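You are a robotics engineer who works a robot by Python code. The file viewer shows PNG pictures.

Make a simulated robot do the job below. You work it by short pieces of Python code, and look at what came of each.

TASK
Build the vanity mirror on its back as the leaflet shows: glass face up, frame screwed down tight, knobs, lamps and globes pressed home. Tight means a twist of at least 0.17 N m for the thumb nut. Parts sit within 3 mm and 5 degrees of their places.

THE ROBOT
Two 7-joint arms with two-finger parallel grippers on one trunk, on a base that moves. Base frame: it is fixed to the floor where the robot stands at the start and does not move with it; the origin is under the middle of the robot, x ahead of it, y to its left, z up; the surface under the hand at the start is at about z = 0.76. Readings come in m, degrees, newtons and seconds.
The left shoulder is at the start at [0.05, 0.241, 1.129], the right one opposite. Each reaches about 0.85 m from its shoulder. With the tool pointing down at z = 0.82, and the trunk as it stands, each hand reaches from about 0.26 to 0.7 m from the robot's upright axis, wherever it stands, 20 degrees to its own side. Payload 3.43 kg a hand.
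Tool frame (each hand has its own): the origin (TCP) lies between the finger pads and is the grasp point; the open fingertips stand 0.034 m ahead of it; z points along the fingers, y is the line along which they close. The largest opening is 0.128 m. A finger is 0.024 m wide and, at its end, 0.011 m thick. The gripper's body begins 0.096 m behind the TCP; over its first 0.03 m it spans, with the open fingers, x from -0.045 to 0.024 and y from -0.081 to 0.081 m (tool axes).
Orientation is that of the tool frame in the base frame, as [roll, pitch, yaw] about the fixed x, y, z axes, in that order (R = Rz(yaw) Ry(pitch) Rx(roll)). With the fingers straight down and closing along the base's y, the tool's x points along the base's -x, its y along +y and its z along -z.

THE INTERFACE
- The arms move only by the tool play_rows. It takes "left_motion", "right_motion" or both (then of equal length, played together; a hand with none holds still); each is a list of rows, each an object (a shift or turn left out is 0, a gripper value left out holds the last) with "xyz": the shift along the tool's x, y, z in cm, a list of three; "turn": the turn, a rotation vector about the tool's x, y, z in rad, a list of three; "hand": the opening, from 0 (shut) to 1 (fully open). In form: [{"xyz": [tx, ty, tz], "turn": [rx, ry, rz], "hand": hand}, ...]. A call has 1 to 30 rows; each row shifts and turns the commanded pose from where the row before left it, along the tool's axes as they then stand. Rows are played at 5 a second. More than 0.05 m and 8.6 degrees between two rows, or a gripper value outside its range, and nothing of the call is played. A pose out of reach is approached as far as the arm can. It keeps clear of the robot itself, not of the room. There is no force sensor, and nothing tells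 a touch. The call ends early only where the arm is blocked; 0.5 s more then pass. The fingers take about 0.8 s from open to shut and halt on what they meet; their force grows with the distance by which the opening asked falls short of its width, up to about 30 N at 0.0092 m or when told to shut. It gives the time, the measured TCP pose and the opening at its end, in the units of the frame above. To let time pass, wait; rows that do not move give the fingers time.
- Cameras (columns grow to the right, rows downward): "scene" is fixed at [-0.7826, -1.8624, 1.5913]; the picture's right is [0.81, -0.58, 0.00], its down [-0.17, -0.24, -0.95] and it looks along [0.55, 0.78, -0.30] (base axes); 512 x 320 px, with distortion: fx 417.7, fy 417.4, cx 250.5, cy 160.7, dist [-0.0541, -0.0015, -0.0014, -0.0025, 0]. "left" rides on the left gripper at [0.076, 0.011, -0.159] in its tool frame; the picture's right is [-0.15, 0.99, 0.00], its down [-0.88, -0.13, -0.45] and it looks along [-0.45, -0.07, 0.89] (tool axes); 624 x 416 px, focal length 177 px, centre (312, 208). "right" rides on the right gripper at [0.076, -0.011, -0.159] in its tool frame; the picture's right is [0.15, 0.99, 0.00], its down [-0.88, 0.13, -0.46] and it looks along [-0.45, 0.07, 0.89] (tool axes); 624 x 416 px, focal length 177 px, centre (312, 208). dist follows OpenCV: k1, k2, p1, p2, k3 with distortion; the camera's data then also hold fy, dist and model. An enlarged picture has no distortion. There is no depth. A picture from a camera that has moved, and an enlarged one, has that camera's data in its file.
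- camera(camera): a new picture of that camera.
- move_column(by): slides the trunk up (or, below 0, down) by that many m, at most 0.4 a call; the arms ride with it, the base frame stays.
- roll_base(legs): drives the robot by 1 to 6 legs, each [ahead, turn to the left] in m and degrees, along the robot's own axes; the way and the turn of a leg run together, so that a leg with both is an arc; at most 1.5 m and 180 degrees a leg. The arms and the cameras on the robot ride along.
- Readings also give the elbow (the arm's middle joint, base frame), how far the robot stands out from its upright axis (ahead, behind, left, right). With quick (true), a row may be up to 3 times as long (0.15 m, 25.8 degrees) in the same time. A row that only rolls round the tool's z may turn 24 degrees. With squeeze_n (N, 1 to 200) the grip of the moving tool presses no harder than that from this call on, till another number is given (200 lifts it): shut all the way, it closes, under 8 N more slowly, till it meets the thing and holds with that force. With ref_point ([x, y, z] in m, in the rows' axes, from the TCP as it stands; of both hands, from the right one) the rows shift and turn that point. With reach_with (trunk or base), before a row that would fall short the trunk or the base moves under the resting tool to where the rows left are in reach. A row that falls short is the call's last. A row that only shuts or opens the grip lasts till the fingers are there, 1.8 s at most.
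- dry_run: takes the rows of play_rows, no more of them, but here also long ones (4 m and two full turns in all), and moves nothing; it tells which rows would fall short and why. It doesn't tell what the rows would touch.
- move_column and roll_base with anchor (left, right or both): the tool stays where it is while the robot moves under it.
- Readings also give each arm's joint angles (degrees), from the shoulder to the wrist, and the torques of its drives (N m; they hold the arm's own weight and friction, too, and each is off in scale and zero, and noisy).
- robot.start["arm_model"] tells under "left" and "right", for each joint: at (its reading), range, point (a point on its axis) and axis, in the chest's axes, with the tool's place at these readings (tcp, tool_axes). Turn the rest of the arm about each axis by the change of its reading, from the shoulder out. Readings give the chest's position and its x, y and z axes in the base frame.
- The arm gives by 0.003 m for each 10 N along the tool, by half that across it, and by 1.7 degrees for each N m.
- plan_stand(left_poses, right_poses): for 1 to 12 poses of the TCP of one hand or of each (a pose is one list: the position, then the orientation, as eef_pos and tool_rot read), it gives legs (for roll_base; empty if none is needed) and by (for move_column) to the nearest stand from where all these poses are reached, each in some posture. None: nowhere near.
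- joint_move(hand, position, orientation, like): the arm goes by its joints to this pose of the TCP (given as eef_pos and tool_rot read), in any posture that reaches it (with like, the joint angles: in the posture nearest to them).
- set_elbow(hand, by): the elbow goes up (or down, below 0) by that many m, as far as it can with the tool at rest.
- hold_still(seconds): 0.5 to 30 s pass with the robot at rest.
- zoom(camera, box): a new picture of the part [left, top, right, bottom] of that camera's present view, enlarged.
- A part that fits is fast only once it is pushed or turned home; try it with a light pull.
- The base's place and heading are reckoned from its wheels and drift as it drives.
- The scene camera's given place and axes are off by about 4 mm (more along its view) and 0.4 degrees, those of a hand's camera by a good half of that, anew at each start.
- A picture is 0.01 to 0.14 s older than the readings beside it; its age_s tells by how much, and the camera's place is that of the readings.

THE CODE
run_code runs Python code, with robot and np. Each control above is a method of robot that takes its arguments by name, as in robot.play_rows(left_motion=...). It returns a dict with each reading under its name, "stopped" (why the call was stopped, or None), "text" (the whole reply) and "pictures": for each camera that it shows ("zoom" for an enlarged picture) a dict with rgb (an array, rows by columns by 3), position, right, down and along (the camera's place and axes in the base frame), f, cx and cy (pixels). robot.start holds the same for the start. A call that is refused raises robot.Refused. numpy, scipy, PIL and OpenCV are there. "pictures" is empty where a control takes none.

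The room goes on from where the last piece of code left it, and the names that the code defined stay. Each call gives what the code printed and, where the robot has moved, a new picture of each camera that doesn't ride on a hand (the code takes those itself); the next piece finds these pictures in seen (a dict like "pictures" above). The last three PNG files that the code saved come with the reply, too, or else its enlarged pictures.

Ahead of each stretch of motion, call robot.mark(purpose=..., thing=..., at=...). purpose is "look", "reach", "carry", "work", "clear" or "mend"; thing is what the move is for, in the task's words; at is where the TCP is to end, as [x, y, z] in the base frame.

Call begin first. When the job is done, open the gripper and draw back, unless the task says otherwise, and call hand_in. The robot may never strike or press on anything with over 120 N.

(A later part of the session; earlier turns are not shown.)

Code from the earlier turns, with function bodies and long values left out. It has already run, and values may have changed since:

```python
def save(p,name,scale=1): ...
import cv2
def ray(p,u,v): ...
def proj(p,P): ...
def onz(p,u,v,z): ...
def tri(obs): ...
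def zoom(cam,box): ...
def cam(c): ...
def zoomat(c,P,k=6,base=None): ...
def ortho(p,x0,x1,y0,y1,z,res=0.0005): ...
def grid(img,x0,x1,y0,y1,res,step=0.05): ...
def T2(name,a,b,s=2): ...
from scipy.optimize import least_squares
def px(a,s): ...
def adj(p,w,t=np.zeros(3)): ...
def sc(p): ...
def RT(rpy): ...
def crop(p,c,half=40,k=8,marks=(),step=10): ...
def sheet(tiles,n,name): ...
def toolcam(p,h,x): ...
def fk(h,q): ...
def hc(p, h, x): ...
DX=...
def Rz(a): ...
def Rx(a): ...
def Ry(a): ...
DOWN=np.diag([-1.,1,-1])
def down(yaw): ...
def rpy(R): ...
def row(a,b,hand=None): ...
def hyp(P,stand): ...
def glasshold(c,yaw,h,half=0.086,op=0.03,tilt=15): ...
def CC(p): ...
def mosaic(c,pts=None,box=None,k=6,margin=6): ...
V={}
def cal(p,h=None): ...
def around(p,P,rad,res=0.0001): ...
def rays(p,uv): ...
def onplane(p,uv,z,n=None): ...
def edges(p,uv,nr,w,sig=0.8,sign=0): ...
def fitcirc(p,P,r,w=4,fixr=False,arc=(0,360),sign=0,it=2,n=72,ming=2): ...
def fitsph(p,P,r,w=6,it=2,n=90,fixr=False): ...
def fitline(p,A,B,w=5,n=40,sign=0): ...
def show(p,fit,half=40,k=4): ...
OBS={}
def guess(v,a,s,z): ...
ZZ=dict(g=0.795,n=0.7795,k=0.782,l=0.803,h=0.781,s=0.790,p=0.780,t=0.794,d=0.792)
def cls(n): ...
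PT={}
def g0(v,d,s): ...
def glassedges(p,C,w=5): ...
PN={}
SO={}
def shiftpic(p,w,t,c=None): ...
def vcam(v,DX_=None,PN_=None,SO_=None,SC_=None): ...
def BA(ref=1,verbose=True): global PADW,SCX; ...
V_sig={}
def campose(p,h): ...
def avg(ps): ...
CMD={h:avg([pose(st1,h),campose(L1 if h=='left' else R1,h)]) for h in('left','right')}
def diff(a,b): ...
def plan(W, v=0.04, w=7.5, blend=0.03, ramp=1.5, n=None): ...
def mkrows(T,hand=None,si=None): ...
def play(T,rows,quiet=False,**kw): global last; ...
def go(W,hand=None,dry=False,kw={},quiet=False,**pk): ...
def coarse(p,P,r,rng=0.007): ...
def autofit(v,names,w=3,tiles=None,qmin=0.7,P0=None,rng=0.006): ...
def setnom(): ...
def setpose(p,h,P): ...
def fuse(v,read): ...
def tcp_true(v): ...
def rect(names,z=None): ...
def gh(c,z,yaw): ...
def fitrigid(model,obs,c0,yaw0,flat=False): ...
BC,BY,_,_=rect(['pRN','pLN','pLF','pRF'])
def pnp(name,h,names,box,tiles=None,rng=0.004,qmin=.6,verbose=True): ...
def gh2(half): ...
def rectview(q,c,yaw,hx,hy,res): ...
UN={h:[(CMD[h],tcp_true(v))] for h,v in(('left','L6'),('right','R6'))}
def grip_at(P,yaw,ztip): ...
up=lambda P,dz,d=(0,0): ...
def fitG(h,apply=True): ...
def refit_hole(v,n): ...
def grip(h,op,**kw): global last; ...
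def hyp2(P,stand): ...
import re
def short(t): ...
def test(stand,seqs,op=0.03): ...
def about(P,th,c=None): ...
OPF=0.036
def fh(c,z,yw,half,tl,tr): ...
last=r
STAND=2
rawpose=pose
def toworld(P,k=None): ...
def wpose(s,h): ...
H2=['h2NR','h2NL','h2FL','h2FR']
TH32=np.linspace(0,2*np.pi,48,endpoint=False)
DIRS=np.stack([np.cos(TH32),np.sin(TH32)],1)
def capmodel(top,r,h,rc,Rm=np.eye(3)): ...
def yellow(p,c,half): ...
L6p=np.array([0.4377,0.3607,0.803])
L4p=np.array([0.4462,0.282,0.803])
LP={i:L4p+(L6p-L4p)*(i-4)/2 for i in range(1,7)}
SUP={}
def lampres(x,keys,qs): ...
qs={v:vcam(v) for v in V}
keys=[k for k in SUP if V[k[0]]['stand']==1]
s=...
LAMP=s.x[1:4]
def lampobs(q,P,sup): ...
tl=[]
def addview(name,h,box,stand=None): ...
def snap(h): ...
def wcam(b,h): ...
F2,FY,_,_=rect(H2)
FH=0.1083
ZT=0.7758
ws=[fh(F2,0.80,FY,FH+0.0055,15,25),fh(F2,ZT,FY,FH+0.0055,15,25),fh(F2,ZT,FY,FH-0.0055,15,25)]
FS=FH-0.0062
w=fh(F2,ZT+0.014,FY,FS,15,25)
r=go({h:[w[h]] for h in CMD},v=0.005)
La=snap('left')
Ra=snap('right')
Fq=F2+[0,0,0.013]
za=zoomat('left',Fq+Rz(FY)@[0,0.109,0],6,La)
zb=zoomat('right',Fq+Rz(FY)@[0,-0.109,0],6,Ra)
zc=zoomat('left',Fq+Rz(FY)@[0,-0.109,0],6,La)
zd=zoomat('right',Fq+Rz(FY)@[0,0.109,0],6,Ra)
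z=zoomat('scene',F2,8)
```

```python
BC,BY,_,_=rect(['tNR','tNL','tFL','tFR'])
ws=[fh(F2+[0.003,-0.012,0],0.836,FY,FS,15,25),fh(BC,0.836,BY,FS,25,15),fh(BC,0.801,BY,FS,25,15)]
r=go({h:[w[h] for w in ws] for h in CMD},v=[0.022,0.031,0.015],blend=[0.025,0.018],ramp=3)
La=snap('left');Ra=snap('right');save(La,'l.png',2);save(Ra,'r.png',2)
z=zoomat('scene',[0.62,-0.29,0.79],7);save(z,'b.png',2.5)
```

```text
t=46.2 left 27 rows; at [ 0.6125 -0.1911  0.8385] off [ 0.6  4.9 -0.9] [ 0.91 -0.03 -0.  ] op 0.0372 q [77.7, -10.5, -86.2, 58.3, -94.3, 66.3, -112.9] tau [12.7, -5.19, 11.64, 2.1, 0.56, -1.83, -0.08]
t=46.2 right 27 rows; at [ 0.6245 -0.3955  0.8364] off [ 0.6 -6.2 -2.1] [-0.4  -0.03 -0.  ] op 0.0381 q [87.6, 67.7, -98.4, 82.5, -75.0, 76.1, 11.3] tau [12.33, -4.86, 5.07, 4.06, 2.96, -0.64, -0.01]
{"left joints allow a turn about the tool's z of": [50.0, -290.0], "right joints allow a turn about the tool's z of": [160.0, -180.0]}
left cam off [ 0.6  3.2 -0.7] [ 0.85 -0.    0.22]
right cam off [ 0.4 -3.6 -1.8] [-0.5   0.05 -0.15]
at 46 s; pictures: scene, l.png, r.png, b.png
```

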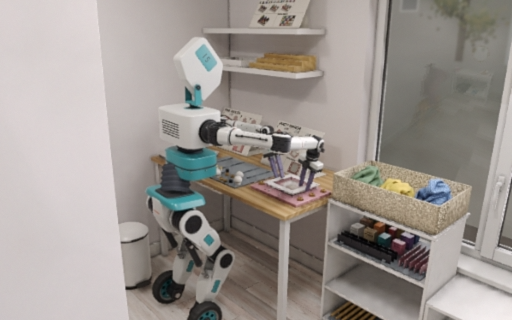

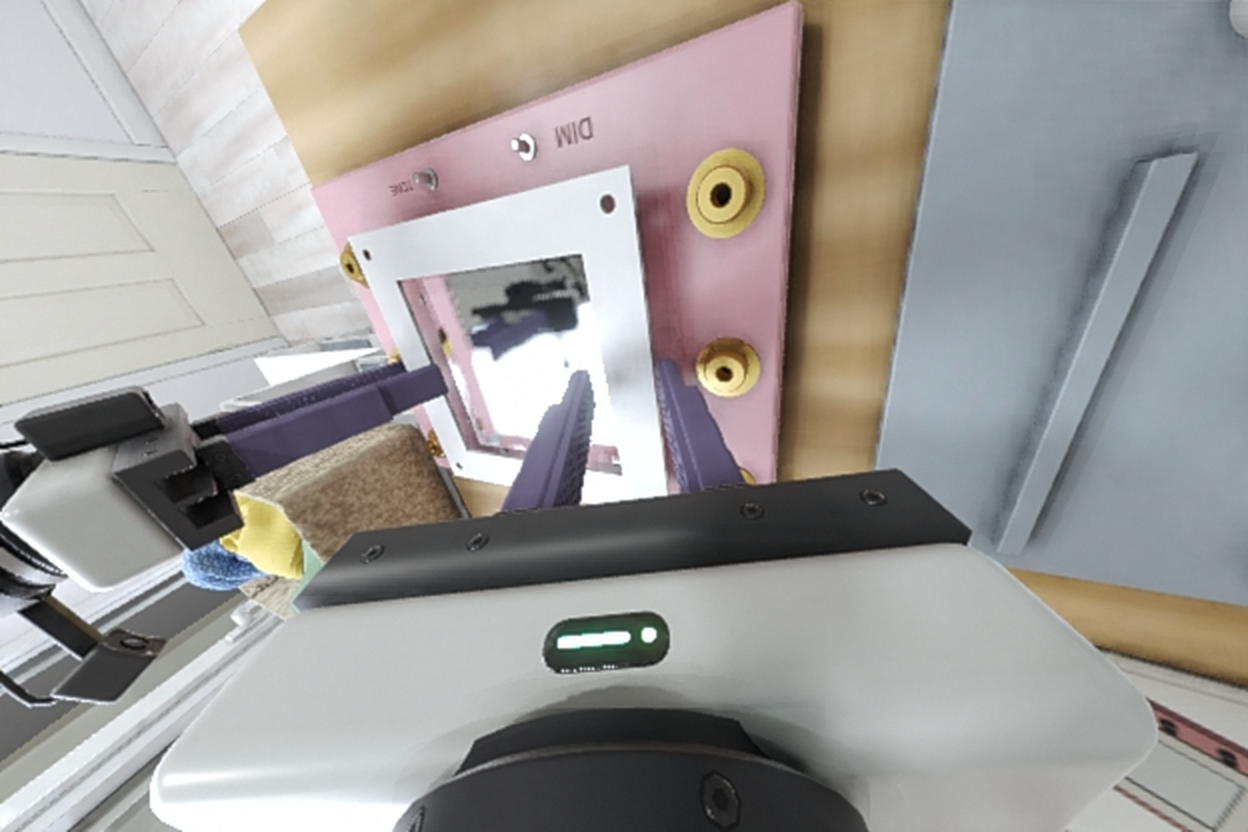

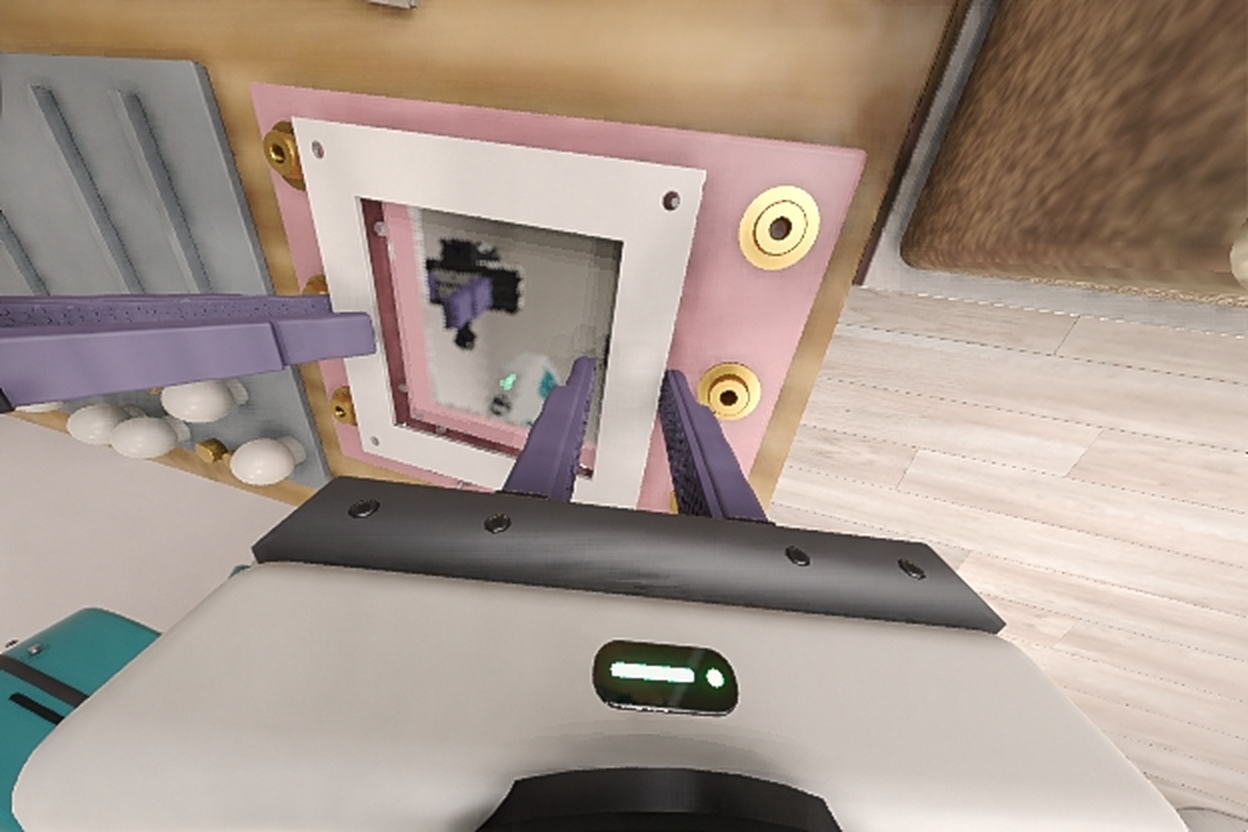

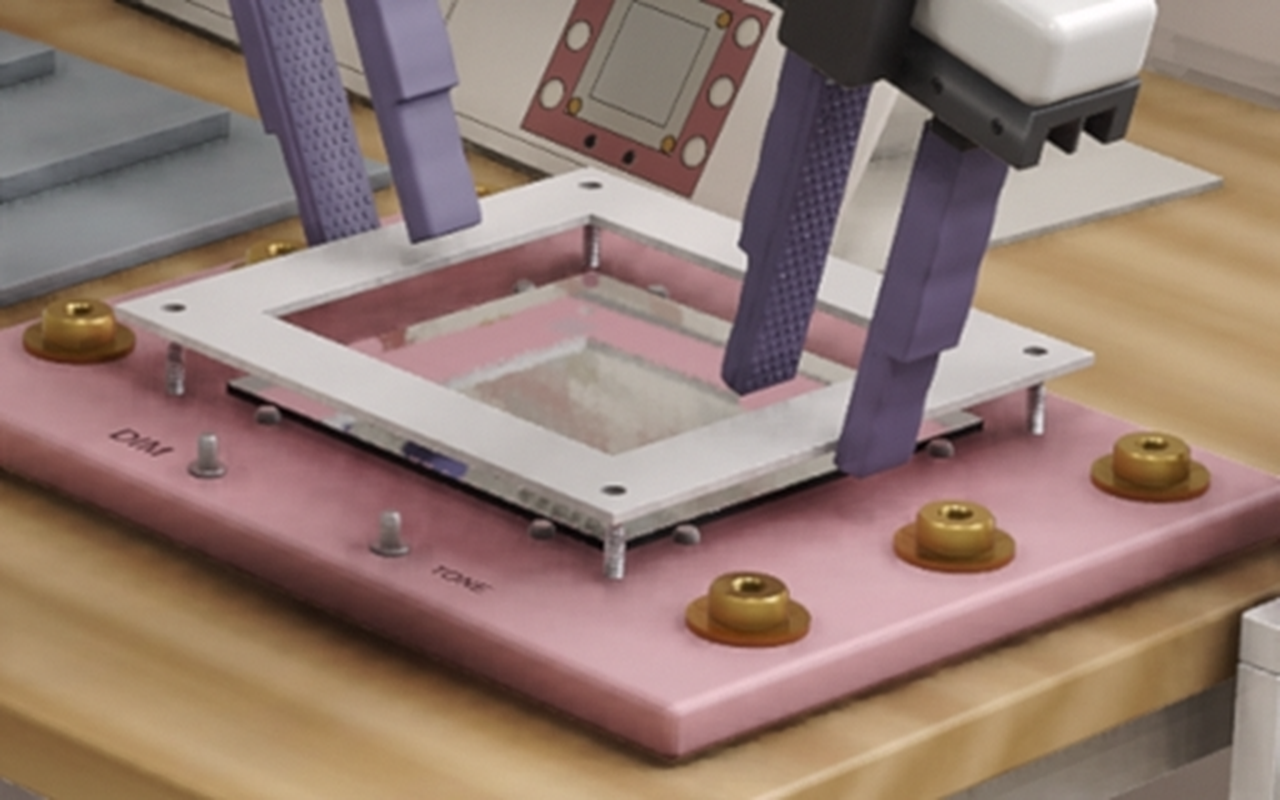

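```python
FM=dict(NR=(-.0908,-.0958,0),NL=(-.0908,.0958,0),FL=(.0908,.0958,0),FR=(.0908,-.0958,0))
def framepose(nl,nr,z,tl):
    qL=pnp(nl,'left',['sNL','sML','sNR','dim','tone'],[160,50,400,250],tl)
    qR=pnp(nr,'right',['sFR','sMR','sFL','sNL','pLF'],[125,55,420,240],tl)
    ob=[]
    for q,ns in((qL,['NL','NR','FR']),(qR,['FR','FL','NL'])):
        for n in ns:
            P=np.r_[BC[:2],z]+Rz(BY)@FM[n];ft=fitcirc(q,coarse(q,P,0.004,0.005),0.00395,w=3,fixr=True);ft['n']=n
            hf=int(max(14,1.3*np.abs(ft['E']-ft['uv']).max()));tl.append(cv2.resize(show(q,ft,hf,max(1,int(round(104/hf)))),(208,208),interpolation=cv2.INTER_AREA))
            if ft['q']>0.5: ob.append((q,n,ft['uv']))
    x,pt=fitrigid(FM,ob,np.r_[BC[:2],z],BY)
    print({n:np.round((pt[n]-PT['t'+n])*1000,1) for n in pt});return x,ob
tl=[];fx,ob=framepose('L11','R11',0.8055,tl);sheet(tl,8,'a.png');print(BC,BY)
```

```text
L11 corr [-0.5 -0.1  0.2 -1.3  1.1  1. ] {'sNL': 0.4, 'sML': 0.1, 'sNR': 0.9, 'dim': 0.5, 'tone': 1.1} true - cmd [-0.7  5.1  0.2] [ 0.85 -0.02  0.12]
R11 corr [ 0.1 -1.1 -0.8 -1.   1.2 -0. ] {'sFR': 0.1, 'sMR': 0.2, 'sFL': 0.3, 'sNL': 0.3, 'pLF': 0.2} true - cmd [-0.3 -3.6 -2.1] [-0.45 -0.05 -0.12]
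rigid [ 0.6227 -0.2897  0.8067  4.438   0.4407  0.1862] res [-0.3  0.  -0.1 -0.5 -0.  -0.3 -0.4 -0.2  0.1 -0.3  0.2 -0.1]
{'NR': array([-0.6,  0.8, 10.6]), 'NL': array([-0.6,  0.7, 12.1]), 'FL': array([-0.7,  0.8, 11.5]), 'FR': array([-0.6,  0.9, 10. ])}
[ 0.6233 -0.2906  0.7957] 4.420252046441528
at 46 s; pictures: a.png
```

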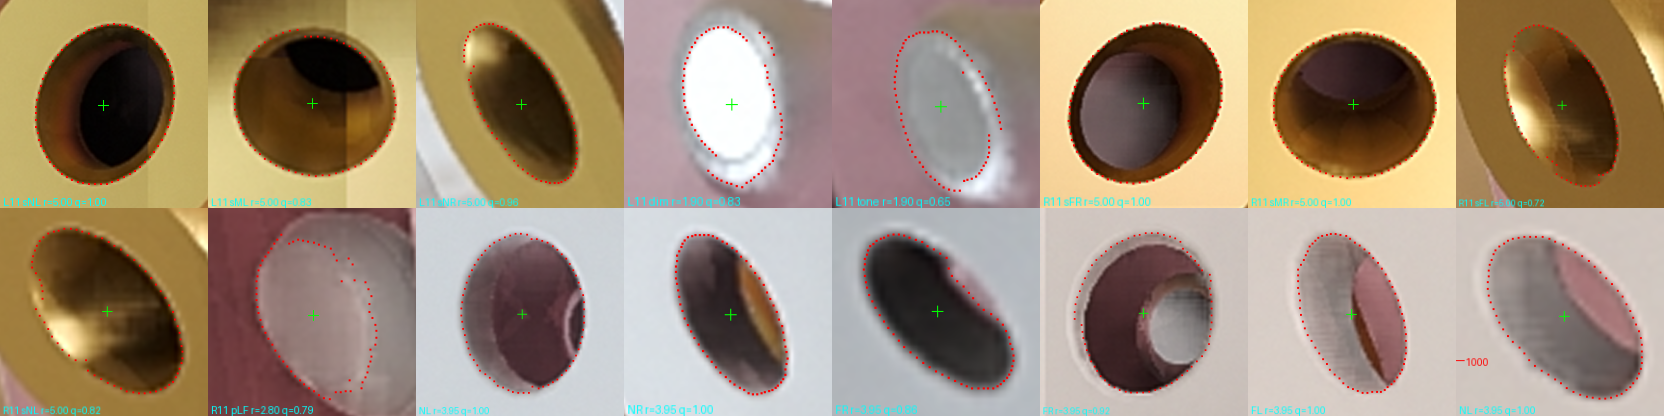

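```python
c=BC+[0.0006,-0.0008,0]
def fh2(c,zl,zr,half,tl=25,tr=15): return {'left':glasshold([c[0],c[1],zl],BY,'left',half,OPF,tl),'right':glasshold([c[0],c[1],zr],BY,'right',half,OPF,tr)}
ws=[fh2(c,0.7965,0.7981,FS),fh2(c,0.7865,0.7881,FS)]
r=go({h:[w[h] for w in ws] for h in CMD},v=[0.003,0.0025],blend=0.001,ramp=1)
tl=[];fx,ob=framepose('L12','R12',0.793,tl);sheet(tl,8,'a.png')
z=zoomat('scene',[0.62,-0.29,0.79],7);save(z,'b.png',2.5)
```

```text
t=47.9 left 7 rows; at [ 0.6136 -0.1922  0.8244] off [ 1.2  4.7 -0.5] [ 0.91 -0.13 -0.  ] op 0.0369 q [76.4, -10.8, -87.0, 57.3, -95.0, 65.0, -113.7] tau [12.85, -5.14, 11.4, 2.73, 0.65, -1.6, -0.08]
t=47.9 right 7 rows; at [ 0.6268 -0.3945  0.8246] off [ 2.3 -4.3 -1. ] [-0.61  0.05 -0.1 ] op 0.0378 q [86.2, 67.0, -98.7, 81.4, -75.1, 74.7, 10.7] tau [11.99, -3.47, 5.17, 3.69, 2.74, -0.8, -0.01]
{"left joints allow a turn about the tool's z of": [50.0, -290.0], "right joints allow a turn about the tool's z of": [160.0, -180.0]}
low L12 tone 0.6
L12 corr [-0.9  1.2  0.5 -1.8  1.2  0.3] {'sNL': 0.3, 'sML': 0.3, 'sNR': 0.5, 'dim': 1.0} true - cmd [-1.1  5.  -0.4] [ 0.83 -0.13  0.12]
out sFL
low R12 pLF 0.38
R12 corr [ 0.3  0.7 -1.5 -1.7  0.6 -0.1] {'sFR': 0.1, 'sMR': 0.1, 'sNL': 0.1} true - cmd [ 0.2 -3.7 -1.2] [-0.58  0.11 -0.22]
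rigid [ 0.6233 -0.2906  0.7935  4.5894 -0.3064  0.1396] res [-0.4  0.3  0.8 -0.5 -0.8  0.4 -0.4 -0.3  0.5  0.4 -0.6  0.2]
{'NR': array([ 0.3, -0.3, -1.5]), 'NL': array([-0.2, -0.4, -2.5]), 'FL': array([-0.3,  0.2, -2.9]), 'FR': array([ 0.3,  0.3, -1.9])}
at 48 s; pictures: scene, a.png, b.png
```

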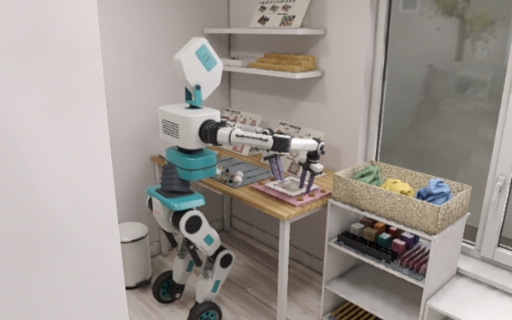

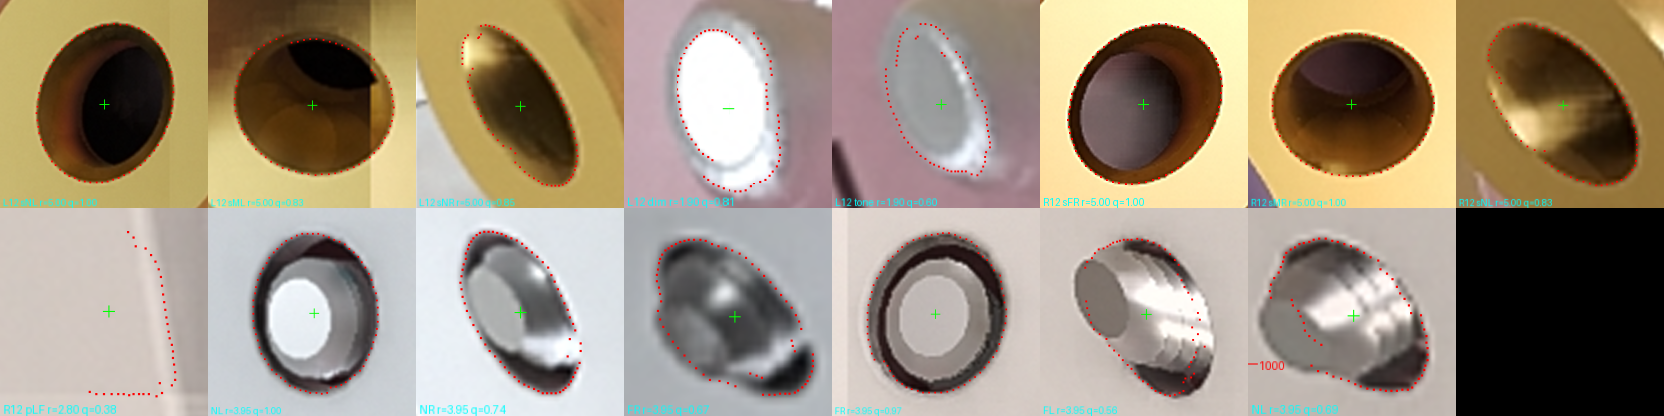

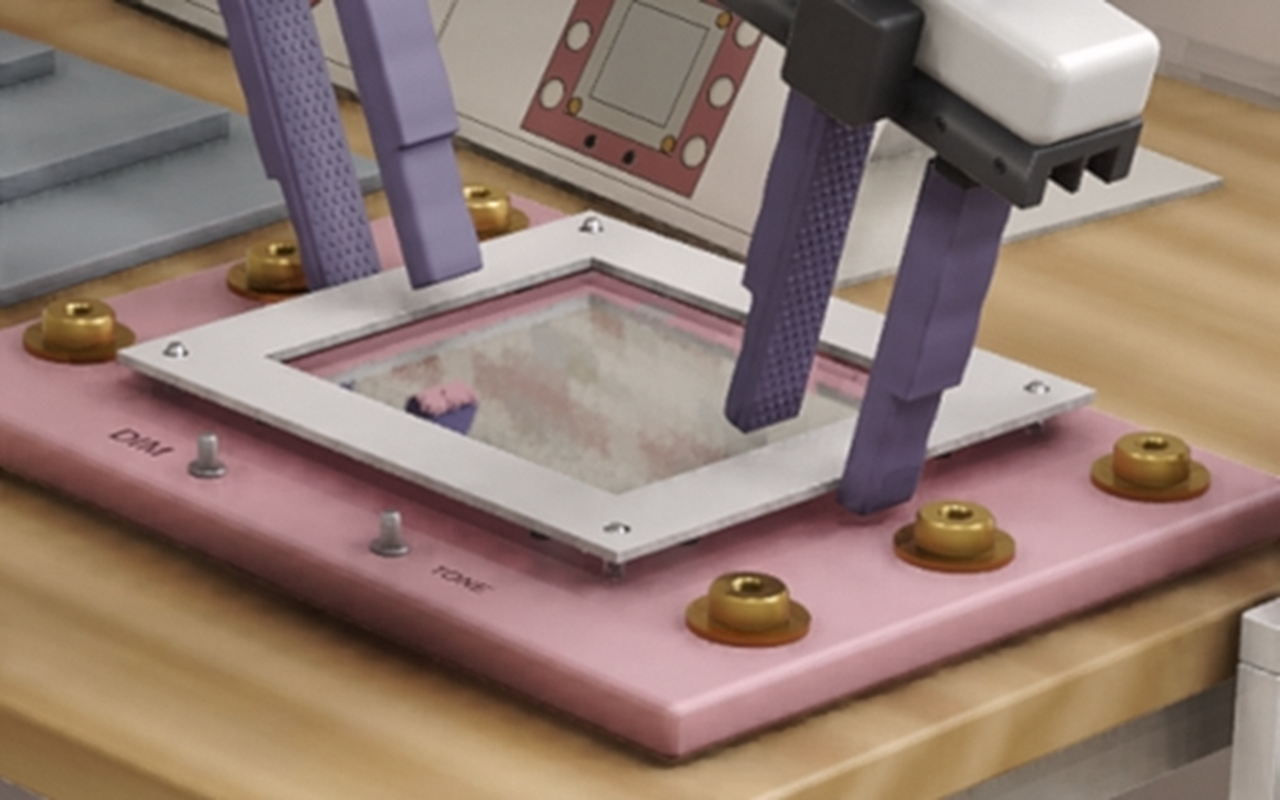

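```python
c=BC+[0.0003,-0.0003,0]
ws=[fh2(c,0.7853,0.7851,FH-0.002),fh2(c,0.7853,0.7851,FH+0.0012),fh2(c,0.7853,0.7851,FH+0.003)]
r=go({h:[w[h] for w in ws] for h in CMD},v=[0.0018,0.0008,0.0015],blend=0,ramp=1)
z=zoomat('scene',[0.62,-0.29,0.79],7);save(z,'b.png',2.5)
q=sc(z)
for n,a in dict().items(): pass
tl=[crop(z,proj(q,PT['t'+n]-[0,0,0.006]),20,8,[proj(q,PT['t'+n]),proj(q,np.r_[PT['t'+n][:2],0.7873])]) for n in FM];sheet(tl,4,'a.png')
```

```text
t=49.9 left 9 rows; at [ 0.6112 -0.1864  0.8268] off [-0.3  0.8  3.1] [-0.09 -0.11 -0.  ] op 0.0358 q [76.1, -8.8, -86.9, 59.8, -95.0, 64.3, -113.4] tau [12.94, -1.8, 9.0, 1.18, 0.09, -0.31, -0.1]
t=49.9 right 9 rows; at [ 0.6266 -0.3999  0.8214] off [ 1.8 -1.1 -1.2] [ 0.3   0.02 -0.  ] op 0.0362 q [85.6, 67.3, -98.4, 80.3, -74.2, 74.5, 9.0] tau [12.08, 1.13, 3.94, 0.29, 0.42, -0.08, -0.05]
{"left joints allow a turn about the tool's z of": [50.0, -290.0], "right joints allow a turn about the tool's z of": [160.0, -180.0]}
at 50 s; pictures: scene, b.png, a.png
```

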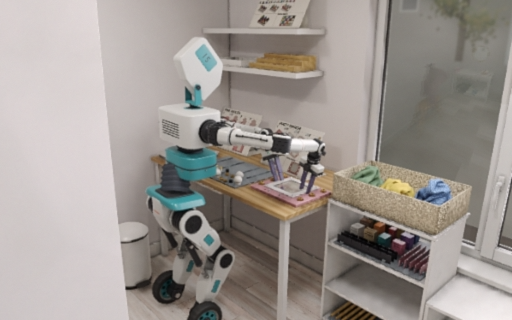

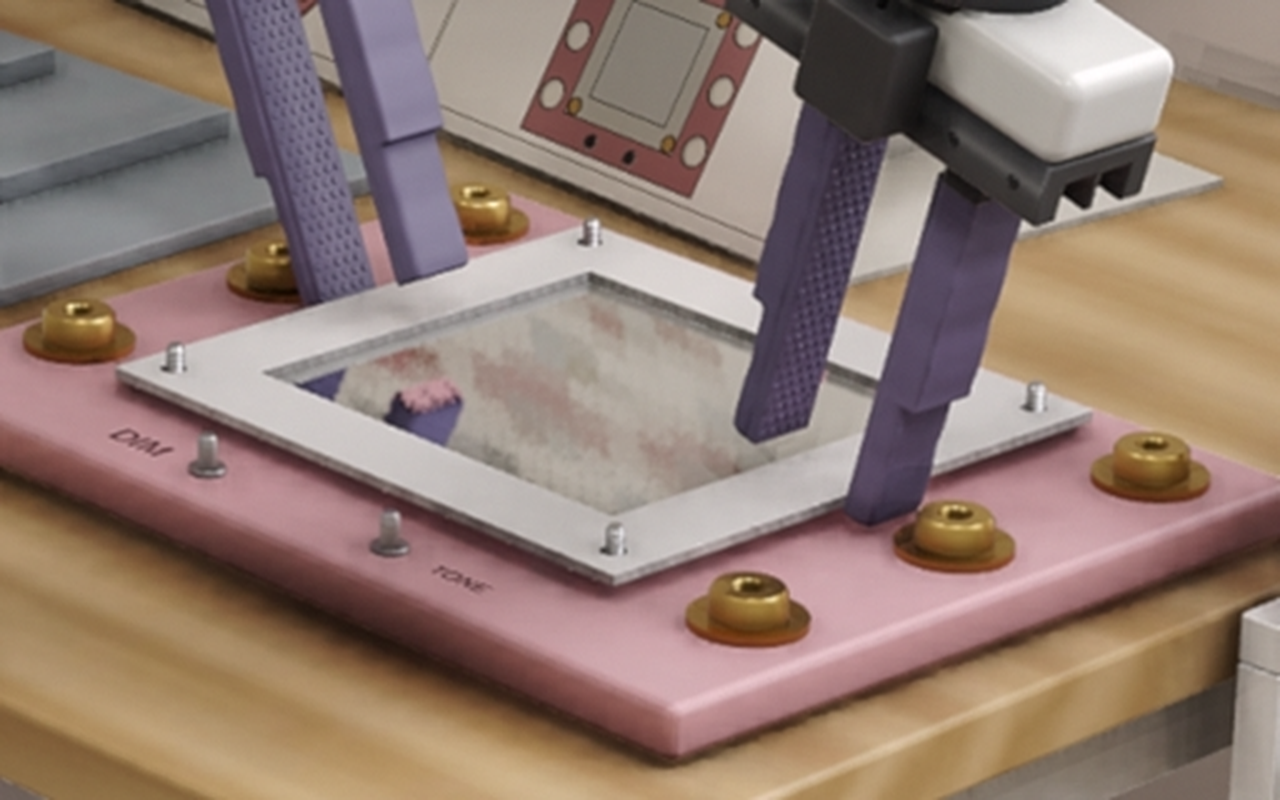

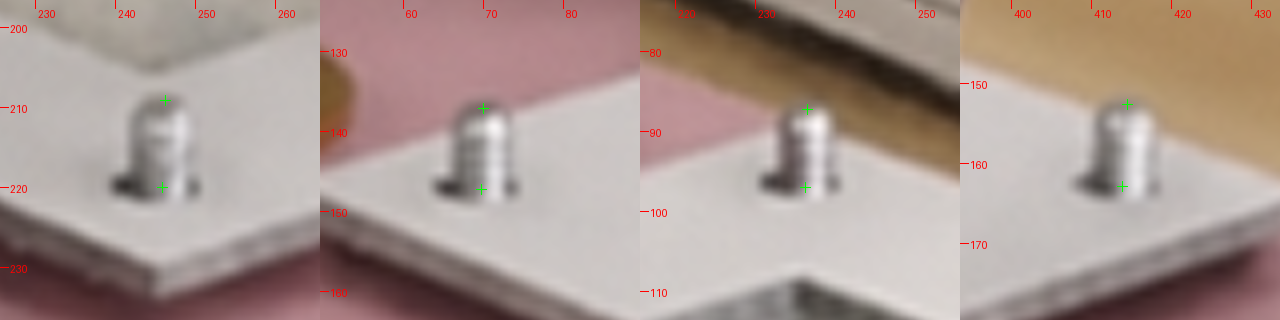

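```python
q=pnp('R13','right',['sFR','sMR','sNL','tFR','tFL','tNL'],[100,55,420,240])
UN['right'].append((CMD['right'],tcp_true('R13')));fitG('right')
cur=(0.129,-0.0165,4.05)
def tool(psi): return down(psi-180)     # psi: heading of the tool's x (camera side)
def j7est(P,psi,stand=None):
    x,y,hd=stand or cur;sh=np.array([x,y,1.128])+Rz(hd)@[0.05,-0.241,0];d=np.array([P[0],P[1],P[2]+0.236])-sh
    fa=np.degrees(np.arctan2(d[1],d[0])+np.arccos(min(1,np.linalg.norm(d)/0.611)))+3
    return fa-psi
ON=[n for n in PT if re.fullmatch(r'[gnkl]\d',n)]
RR=dict(g=0.022,n=0.012,k=0.011,l=0.0078)
def clear(name,psi,op):
    P=PT[name];best=1
    for n in ON:
        if n==name: continue
        d=Rz(-psi)@(PT[n]-P);th=0.014 if n[0]=='g' else 0.012
        dx=max(abs(d[0])-0.0125,0);dy=max(op/2-abs(d[1]),abs(d[1])-op/2-th,0)
        best=min(best,np.hypot(dx,dy)-RR[n[0]])
    return best
for n in('n1','n2','n3','n4','k1','k2'):
    print(n,PT[n],'j7 at psi=0: %.0f'%j7est(PT[n]+[0,0,0.024],0),{p:round(clear(n,p,0.035)*1000) for p in range(0,180,15)})
for n in FM: print(n,PT['t'+n],'j7 at psi=0: %.0f'%j7est(PT['t'+n]+[0,0,0.037],0))
def reach(poses,h='right',op=0.035):
    seq=[CMD[h]]+poses;return short(robot.dry_run(**{h+'_motion':[row(a,b,op/0.128) for a,b in zip(seq,seq[1:])]})['text'])
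for n in('n1','n2','n3','n4','k1','k2'):
    P=PT[n];print(n,[reach([(np.array([0.5,-0.2,0.9]),tool(60)),(np.r_[P[:2],0.87],tool(p)),(np.r_[P[:2],0.8045],tool(p))]) for p in(100,150)])
```

```text
R13 corr [-0.5 -0.2 -0.8 -2.2  0.9 -0.1] {'sFR': 0.3, 'sMR': 0.3, 'sNL': 0.1, 'tFR': 0.2, 'tFL': 0.1, 'tNL': 0.4} true - cmd [-0.1  0.9 -0.6] [ 0.25  0.04 -0.09]
right G [ 0.0923  0.0165 -0.0231] [-0.0584  0.4883 -0.2596]
    [0.592 0.184 0.887] [-0.1 -0.4 -0.2] [-0.09 -0.02  0.02]
    [ 0.632 -0.393  0.823] [0.1 0.4 0.2] [ 0.16  0.03 -0.07]
n1 [0.3962 0.0209 0.781 ] j7 at psi=0: 112 {0: -5, 15: -7, 30: -5, 45: -6, 60: -6, 75: 1, 90: 7, 105: 12, 120: 10, 135: 4, 150: -3, 165: -5}
n2 [0.3943 0.0594 0.781 ] j7 at psi=0: 112 {0: -3, 15: -4, 30: -5, 45: 1, 60: 8, 75: 13, 90: 18, 105: 15, 120: 9, 135: 2, 150: -3, 165: -5}
n3 [0.47   0.0573 0.781 ] j7 at psi=0: 98 {0: -2, 15: 0, 30: -2, 45: -2, 60: 3, 75: 11, 90: 17, 105: 22, 120: 17, 135: 12, 150: 4, 165: -1}
n4 [0.4642 0.107  0.781 ] j7 at psi=0: 98 {0: 8, 15: 8, 30: 6, 45: 9, 60: 8, 75: 9, 90: 9, 105: 7, 120: 10, 135: 15, 150: 8, 165: 6}
k1 [ 0.4147 -0.0091  0.7841] j7 at psi=0: 107 {0: -8, 15: -8, 30: -6, 45: -8, 60: -7, 75: 0, 90: 6, 105: 11, 120: 16, 135: 11, 150: 5, 165: -3}
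k2 [0.4982 0.1578 0.7841] j7 at psi=0: 89 {0: 18, 15: 17, 30: 11, 45: 4, 60: 2, 75: 4, 90: 3, 105: 2, 120: 7, 135: 14, 150: 19, 165: 17}
NR [ 0.5402 -0.3931  0.7957] j7 at psi=0: 33
NL [ 0.5253 -0.202   0.7957] j7 at psi=0: 68
FL [ 0.7065 -0.188   0.7957] j7 at psi=0: 42
FR [ 0.7212 -0.3791  0.7957] j7 at psi=0: 17
n1 ['every row is in reach', 'every row is in reach']
n2 ['every row is in reach', 'every row is in reach']
n3 ['r rows 2, 3 the arm would meet the 0.121', 'r rows 2, 3 the arm would meet the 0.118']
n4 ['r rows 2, 3 the arm would meet the 0.17', 'r rows 2, 3 the arm would meet the 0.18']
k1 ['every row is in reach', 'every row is in reach']
k2 ['r rows 2, 3 the arm would meet the 0.256', 'r rows 2, 3 the arm would meet the 0.261']
at 50 s; pictures: scene, 508_zoom.png, 509_zoom.png, 510_zoom.png
```

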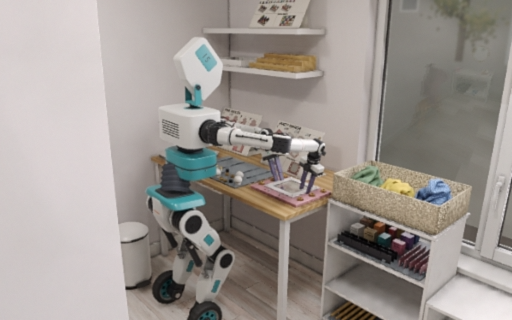

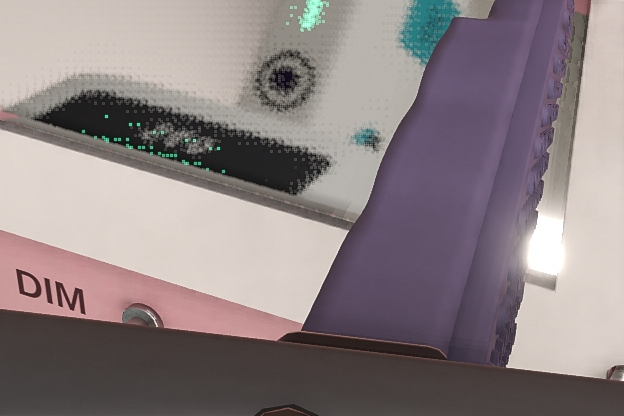

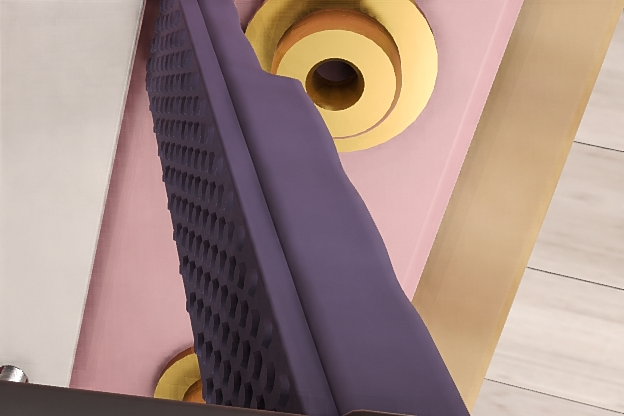

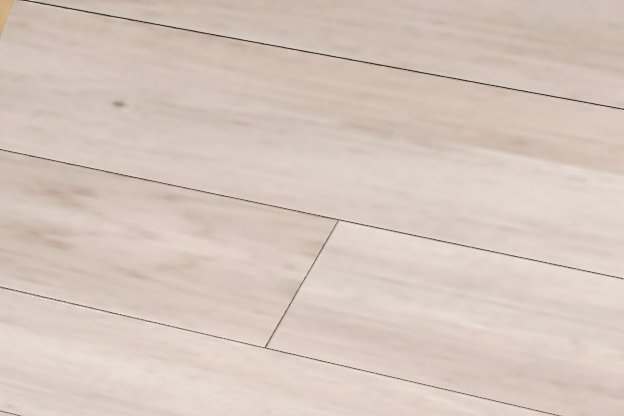

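```python
def chest2w(p,stand=None):
    x,y,hd=stand or cur;return np.array([x,y,0])+Rz(hd)@np.array(p,float)
PARK=(chest2w([0.27,0.36,0.97]),down(cur[2]))
def reach(poses,stand=None,op=0.035):
    stand=stand or cur
    seq=[CMD['right'],up(CMD['right'],0.08),(chest2w([0.42,-0.25,0.9]),tool(60))]+[hyp2(P,stand) for P in poses]
    sl=[CMD['left'],up(CMD['left'],0.08),PARK]+[PARK]*len(poses)
    return short(robot.dry_run(right_motion=[row(a,b,op/0.128) for a,b in zip(seq,seq[1:])],left_motion=[row(a,b) for a,b in zip(sl,sl[1:])])['text']).replace('every row is in reach','ok')
def rtest(n,z,stand,j7=-20):
    P=PT[n];psi=j7est(np.r_[P[:2],z],0,stand)-j7
    return reach([(np.r_[P[:2],z+0.07],tool(psi)),(np.r_[P[:2],z],tool(psi))],stand)
ALL=dict(n1=.8045,n2=.8045,n3=.8045,n4=.8045,k1=.805,k2=.805,l1=.818,l3=.818,l6=.818,g1=.815,g2=.815,g6=.815,tFR=.825,tNL=.825,sFR=.825,sFL=.825,sNR=.825,dim=.82)
def arc(d,th,s=None):
    x,y,hd=s or cur;t=np.radians(th);c=d*np.sin(t/2)/(t/2) if abs(t)>1e-6 else d
    return (x+c*np.cos(np.radians(hd+th/2)),y+c*np.sin(np.radians(hd+th/2)),hd+th)
for stand in(cur,arc(-0.05,34),arc(-0.07,36),arc(-0.06,40)):
    print(np.round(stand,3),{n:t_ for n in ALL if (t_:=rtest(n,ALL[n],stand))!='ok'})
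```

```text
[ 0.129 -0.016  4.05 ] {'l3': 'r rows 3, 4 the arm would meet the 0.067', 'l6': 'r rows 3, 4 the arm would meet the 0.188', 'g6': 'r rows 3, 4 the arm would meet the 0.199'}
[ 0.083 -0.034 38.05 ] {'g1': 'r rows 3, 4 joint 4 at its end (1  0.009'}
[ 0.065 -0.042 40.05 ] {}
[ 0.075 -0.04  44.05 ] {'k1': 'r rows 3 joint 4 at its end (1  0.009', 'g1': 'r rows 3, 4 joint 4 at its end (1  0.025'}
at 50 s; pictures: scene
```

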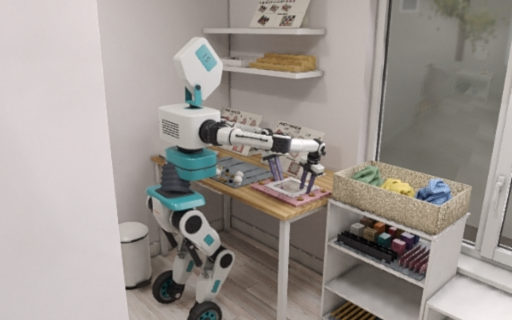

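```python
def at(P,ztip,psi): return np.array([P[0],P[1],ztip+0.034]),tool(psi)
l0=CMD['left'];r0=CMD['right'];P=PT['n3'];psi=115
W={'left':[up(l0,0.07,(0,0.015)),(np.array([0.50,0.16,0.95]),Rz(4)@Rx(-10)@DOWN),PARK,PARK],
   'right':[up(r0,0.06,(0,-0.008)),(np.array([0.55,-0.19,0.89]),Rz(55)@Rx(5)@tool(0)),at(P,0.835,psi),at(P,0.7705,psi)]}
robot.mark(purpose='reach',thing='thumb nut',at=[float(v) for v in W['right'][-1][0]])
r=go(W,v=[0.03,0.047,0.047,0.018],w=8.3,blend=[0.03,0.08,0.03],ramp=2)
if r: Ra=snap('right');save(Ra,'r.png',2);save(zoomat('right',P,6,Ra),'a.png',2)
```

```text
t=55.0 left 23 rows; at [0.377  0.3618 0.9694] off [-0.   2.1 -0.6] [-0.11  0.09 -0.03] op 0.0358 q [92.0, 93.9, -72.7, 136.4, -75.8, 103.2, -135.8] tau [3.95, -0.87, 7.51, -1.73, -0.02, -0.01, -0.08]
t=55.0 right 23 rows; at [0.471  0.0537 0.8032] off [ 1.2 -0.3 -1.3] [-0.13  0.05  0.22] op 0.0362 q [87.3, 3.8, -103.1, 99.5, -94.9, 77.5, -14.7] tau [13.11, -0.72, 4.49, 0.84, -0.02, -0.14, -0.04]
{"left joints allow a turn about the tool's z of": [30.0, -300.0], "right joints allow a turn about the tool's z of": [190.0, -150.0]}
right cam off [0.7 0.5 0.1] [-0.23 -0.02  0.3 ]
at 55 s; pictures: scene, r.png, a.png
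```

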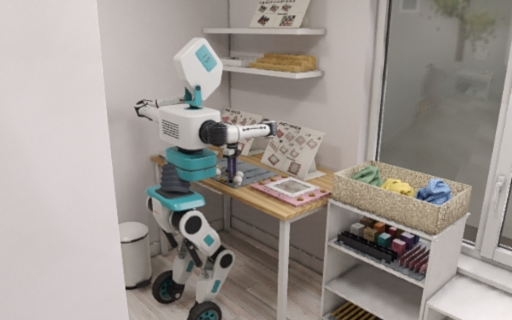

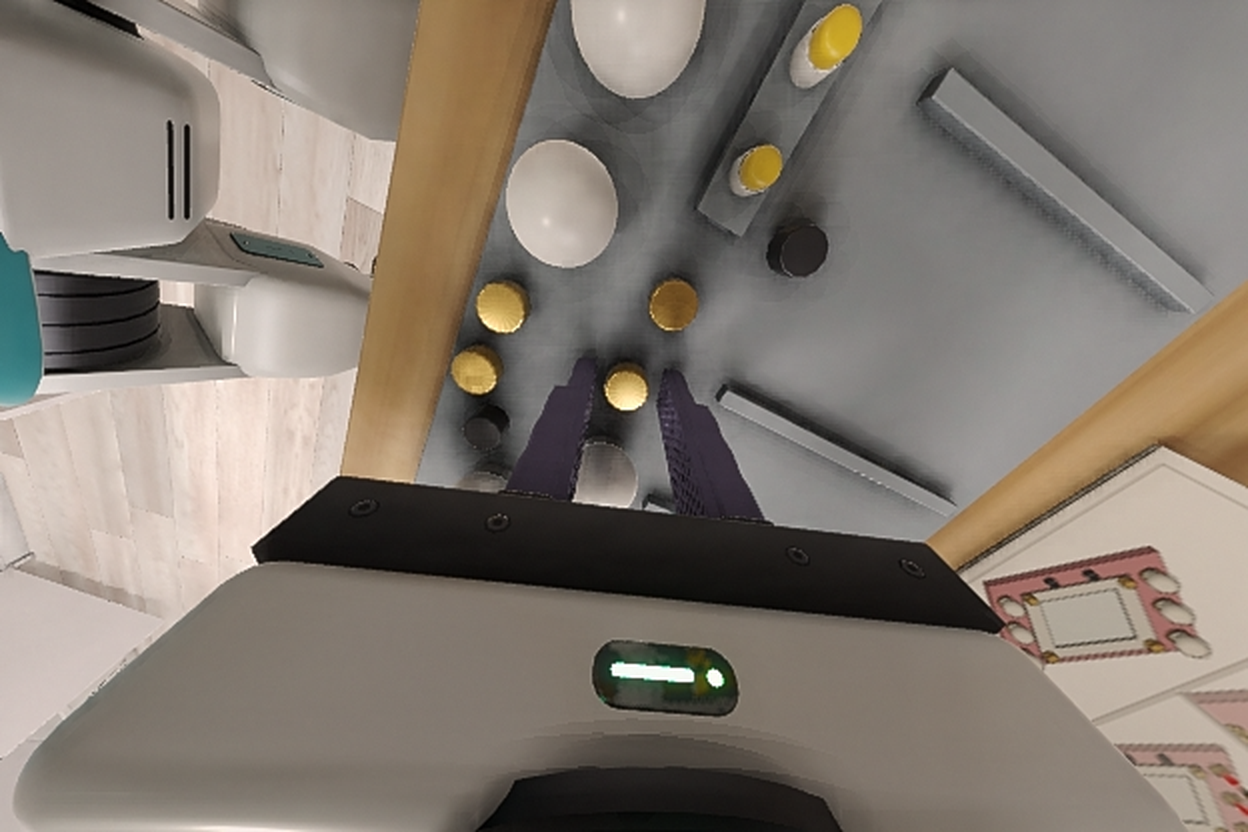

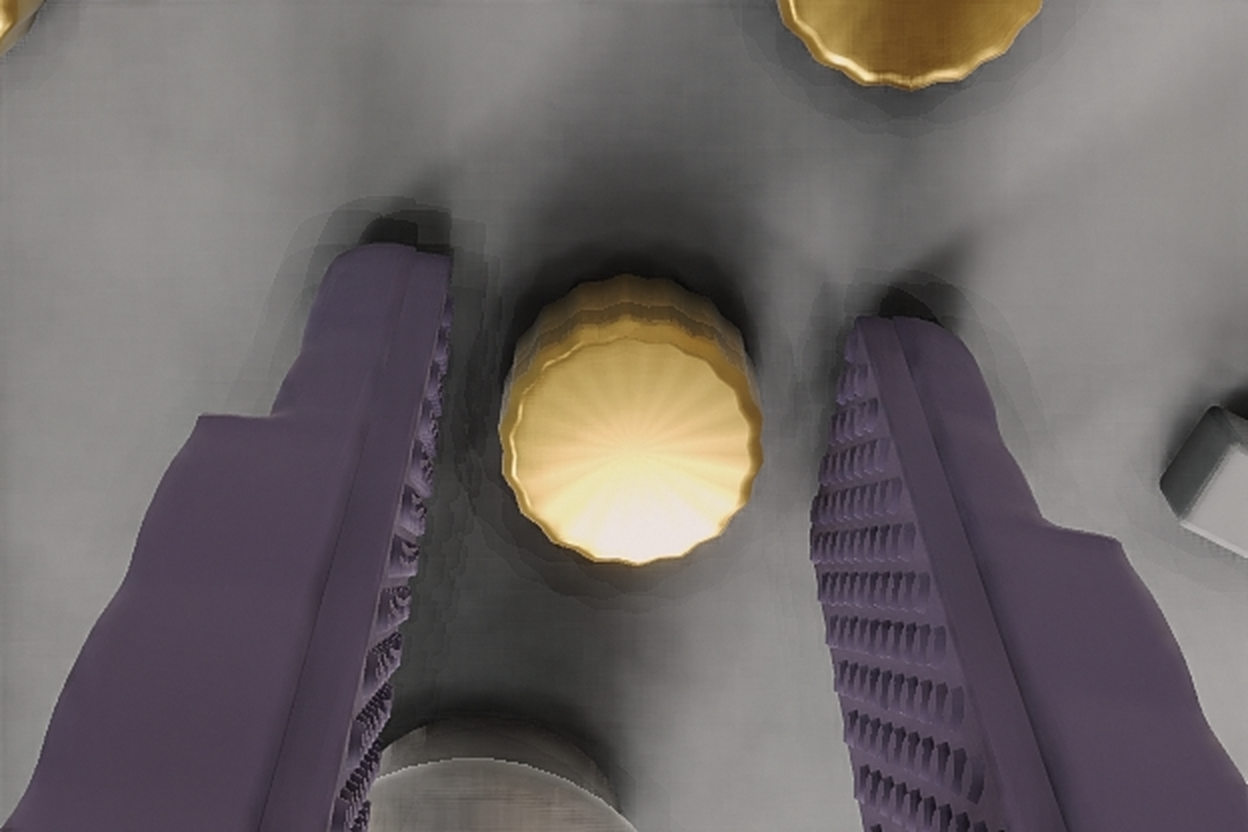

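```python
def pnp(name,h,names,box,tiles=None,rng=0.004,qmin=.55,verbose=True):
    if box is not None: addview(name,h,box)
    o=autofit(name,[n for n in names if n[0]!='l'],3,tiles,qmin=qmin,rng=rng);ns=list(o)
    for n in names:
        if n[0]=='l':
            q=vcam(name);c=proj(q,PT[n]-[0,0,0.004])
            if not(20<c[0]<q['rgb'].shape[1]-20 and 20<c[1]<q['rgb'].shape[0]-20): continue
            pts=yellow(q,c,110)
            if pts is None: continue
            uv,e=lampobs(q,PT[n],(pts@DIRS.T).max(0))
            if e<1.2: OBS[name,n]=uv;ns.append(n)
    wt=np.array([[1.0 if n[0] in'nkd' else 0.5] for n in ns])
    def f(x):
        q=vcam(name,PN_={name:x});e=((proj(q,np.array([PT[n] for n in ns]))-np.array([OBS[name,n] for n in ns]))/wt).ravel()
        return np.r_[np.sign(e)*np.sqrt(8*(np.sqrt(1+e*e/4)-1)),x[:3]/0.0015,x[3:]/0.001]
    s=least_squares(f,np.zeros(6),x_scale=1e-3);PN[name]=s.x;q=vcam(name)
    if verbose: print(name,'corr',np.round(s.x*1000,1),{n:round(float(np.linalg.norm(proj(q,PT[n])-OBS[name,n])),1) for n in ns},'true - cmd',*diff(CMD[h],tcp_true(name)))
    return q
tl=[]
q=pnp('R14','right',['g3','l1','l2','n1','n2','n3','n4','k1','k2'],[220,0,440,230],tl);sheet(tl,7,'a.png')
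T=tcp_true('R14');UN['right'].append((CMD['right'],T));print('nut top in tool',T[1].T@(PT['n3']-T[0]))
def inhand(h,ptool,r,w=3,rng=0.003,k=6):
    # circle of radius r lying across the tool's z, near ptool; works in a tool-fixed, z-up frame
    F=np.diag([-1.,1,-1]);b=cam(h);tc=toolcam(b,h,DX[h]);u,v=proj(tc,ptool);W_,H_=624/k,416/k
    z=zoom(h,[u-W_/2,v-H_/2,u+W_/2,v+H_/2]);t=toolcam(z,h,DX[h]);p={kk:(F@t[kk] if kk in('position','right','down','along') else t[kk]) for kk in t};p['rgb']=z['rgb']
    P=F@np.array(ptool);ft=fitcirc(p,coarse(p,P,r,rng),r,w=w,fixr=True);ft['pic']=p;ft['tool']=F@ft['P'];return ft
nt=T[1].T@(PT['n3']-T[0])
a=inhand('right',nt,0.0116);print(a['tool'],a['q'])
grip('right',0,squeeze_n=18)
b=inhand('right',nt,0.0116);print(b['tool'],b['q'])
sheet([show(x['pic'],x,100,3) for x in(a,b)],2,'b.png')
```

```text
R14 corr [ 1.1  2.  -5.4 -0.1  0.2  0.7] {'g3': 0.4, 'n1': 5.5, 'n2': 3.3, 'n3': 1.8, 'n4': 0.1, 'k1': 2.5, 'k2': 1.8, 'l1': 0.4, 'l2': 0.7} true - cmd [ 0.2  0.3 -0.1] [-0.12  0.13 -0.05]
nut top in tool [-0.0001 -0.0002  0.0234]
[-0.0001 -0.0004  0.0234] 0.5694444444444444
t=55.9 right grip 0.0235 off [1.7 1.  0.4] [-0.13  0.05  0.22] tau [13.45, -0.18, 4.1, 0.96, 0.09, -0.01, -0.04] 
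[-0.0009  0.0001  0.0234] 0.5972222222222222
at 56 s; pictures: scene, a.png, b.png
```

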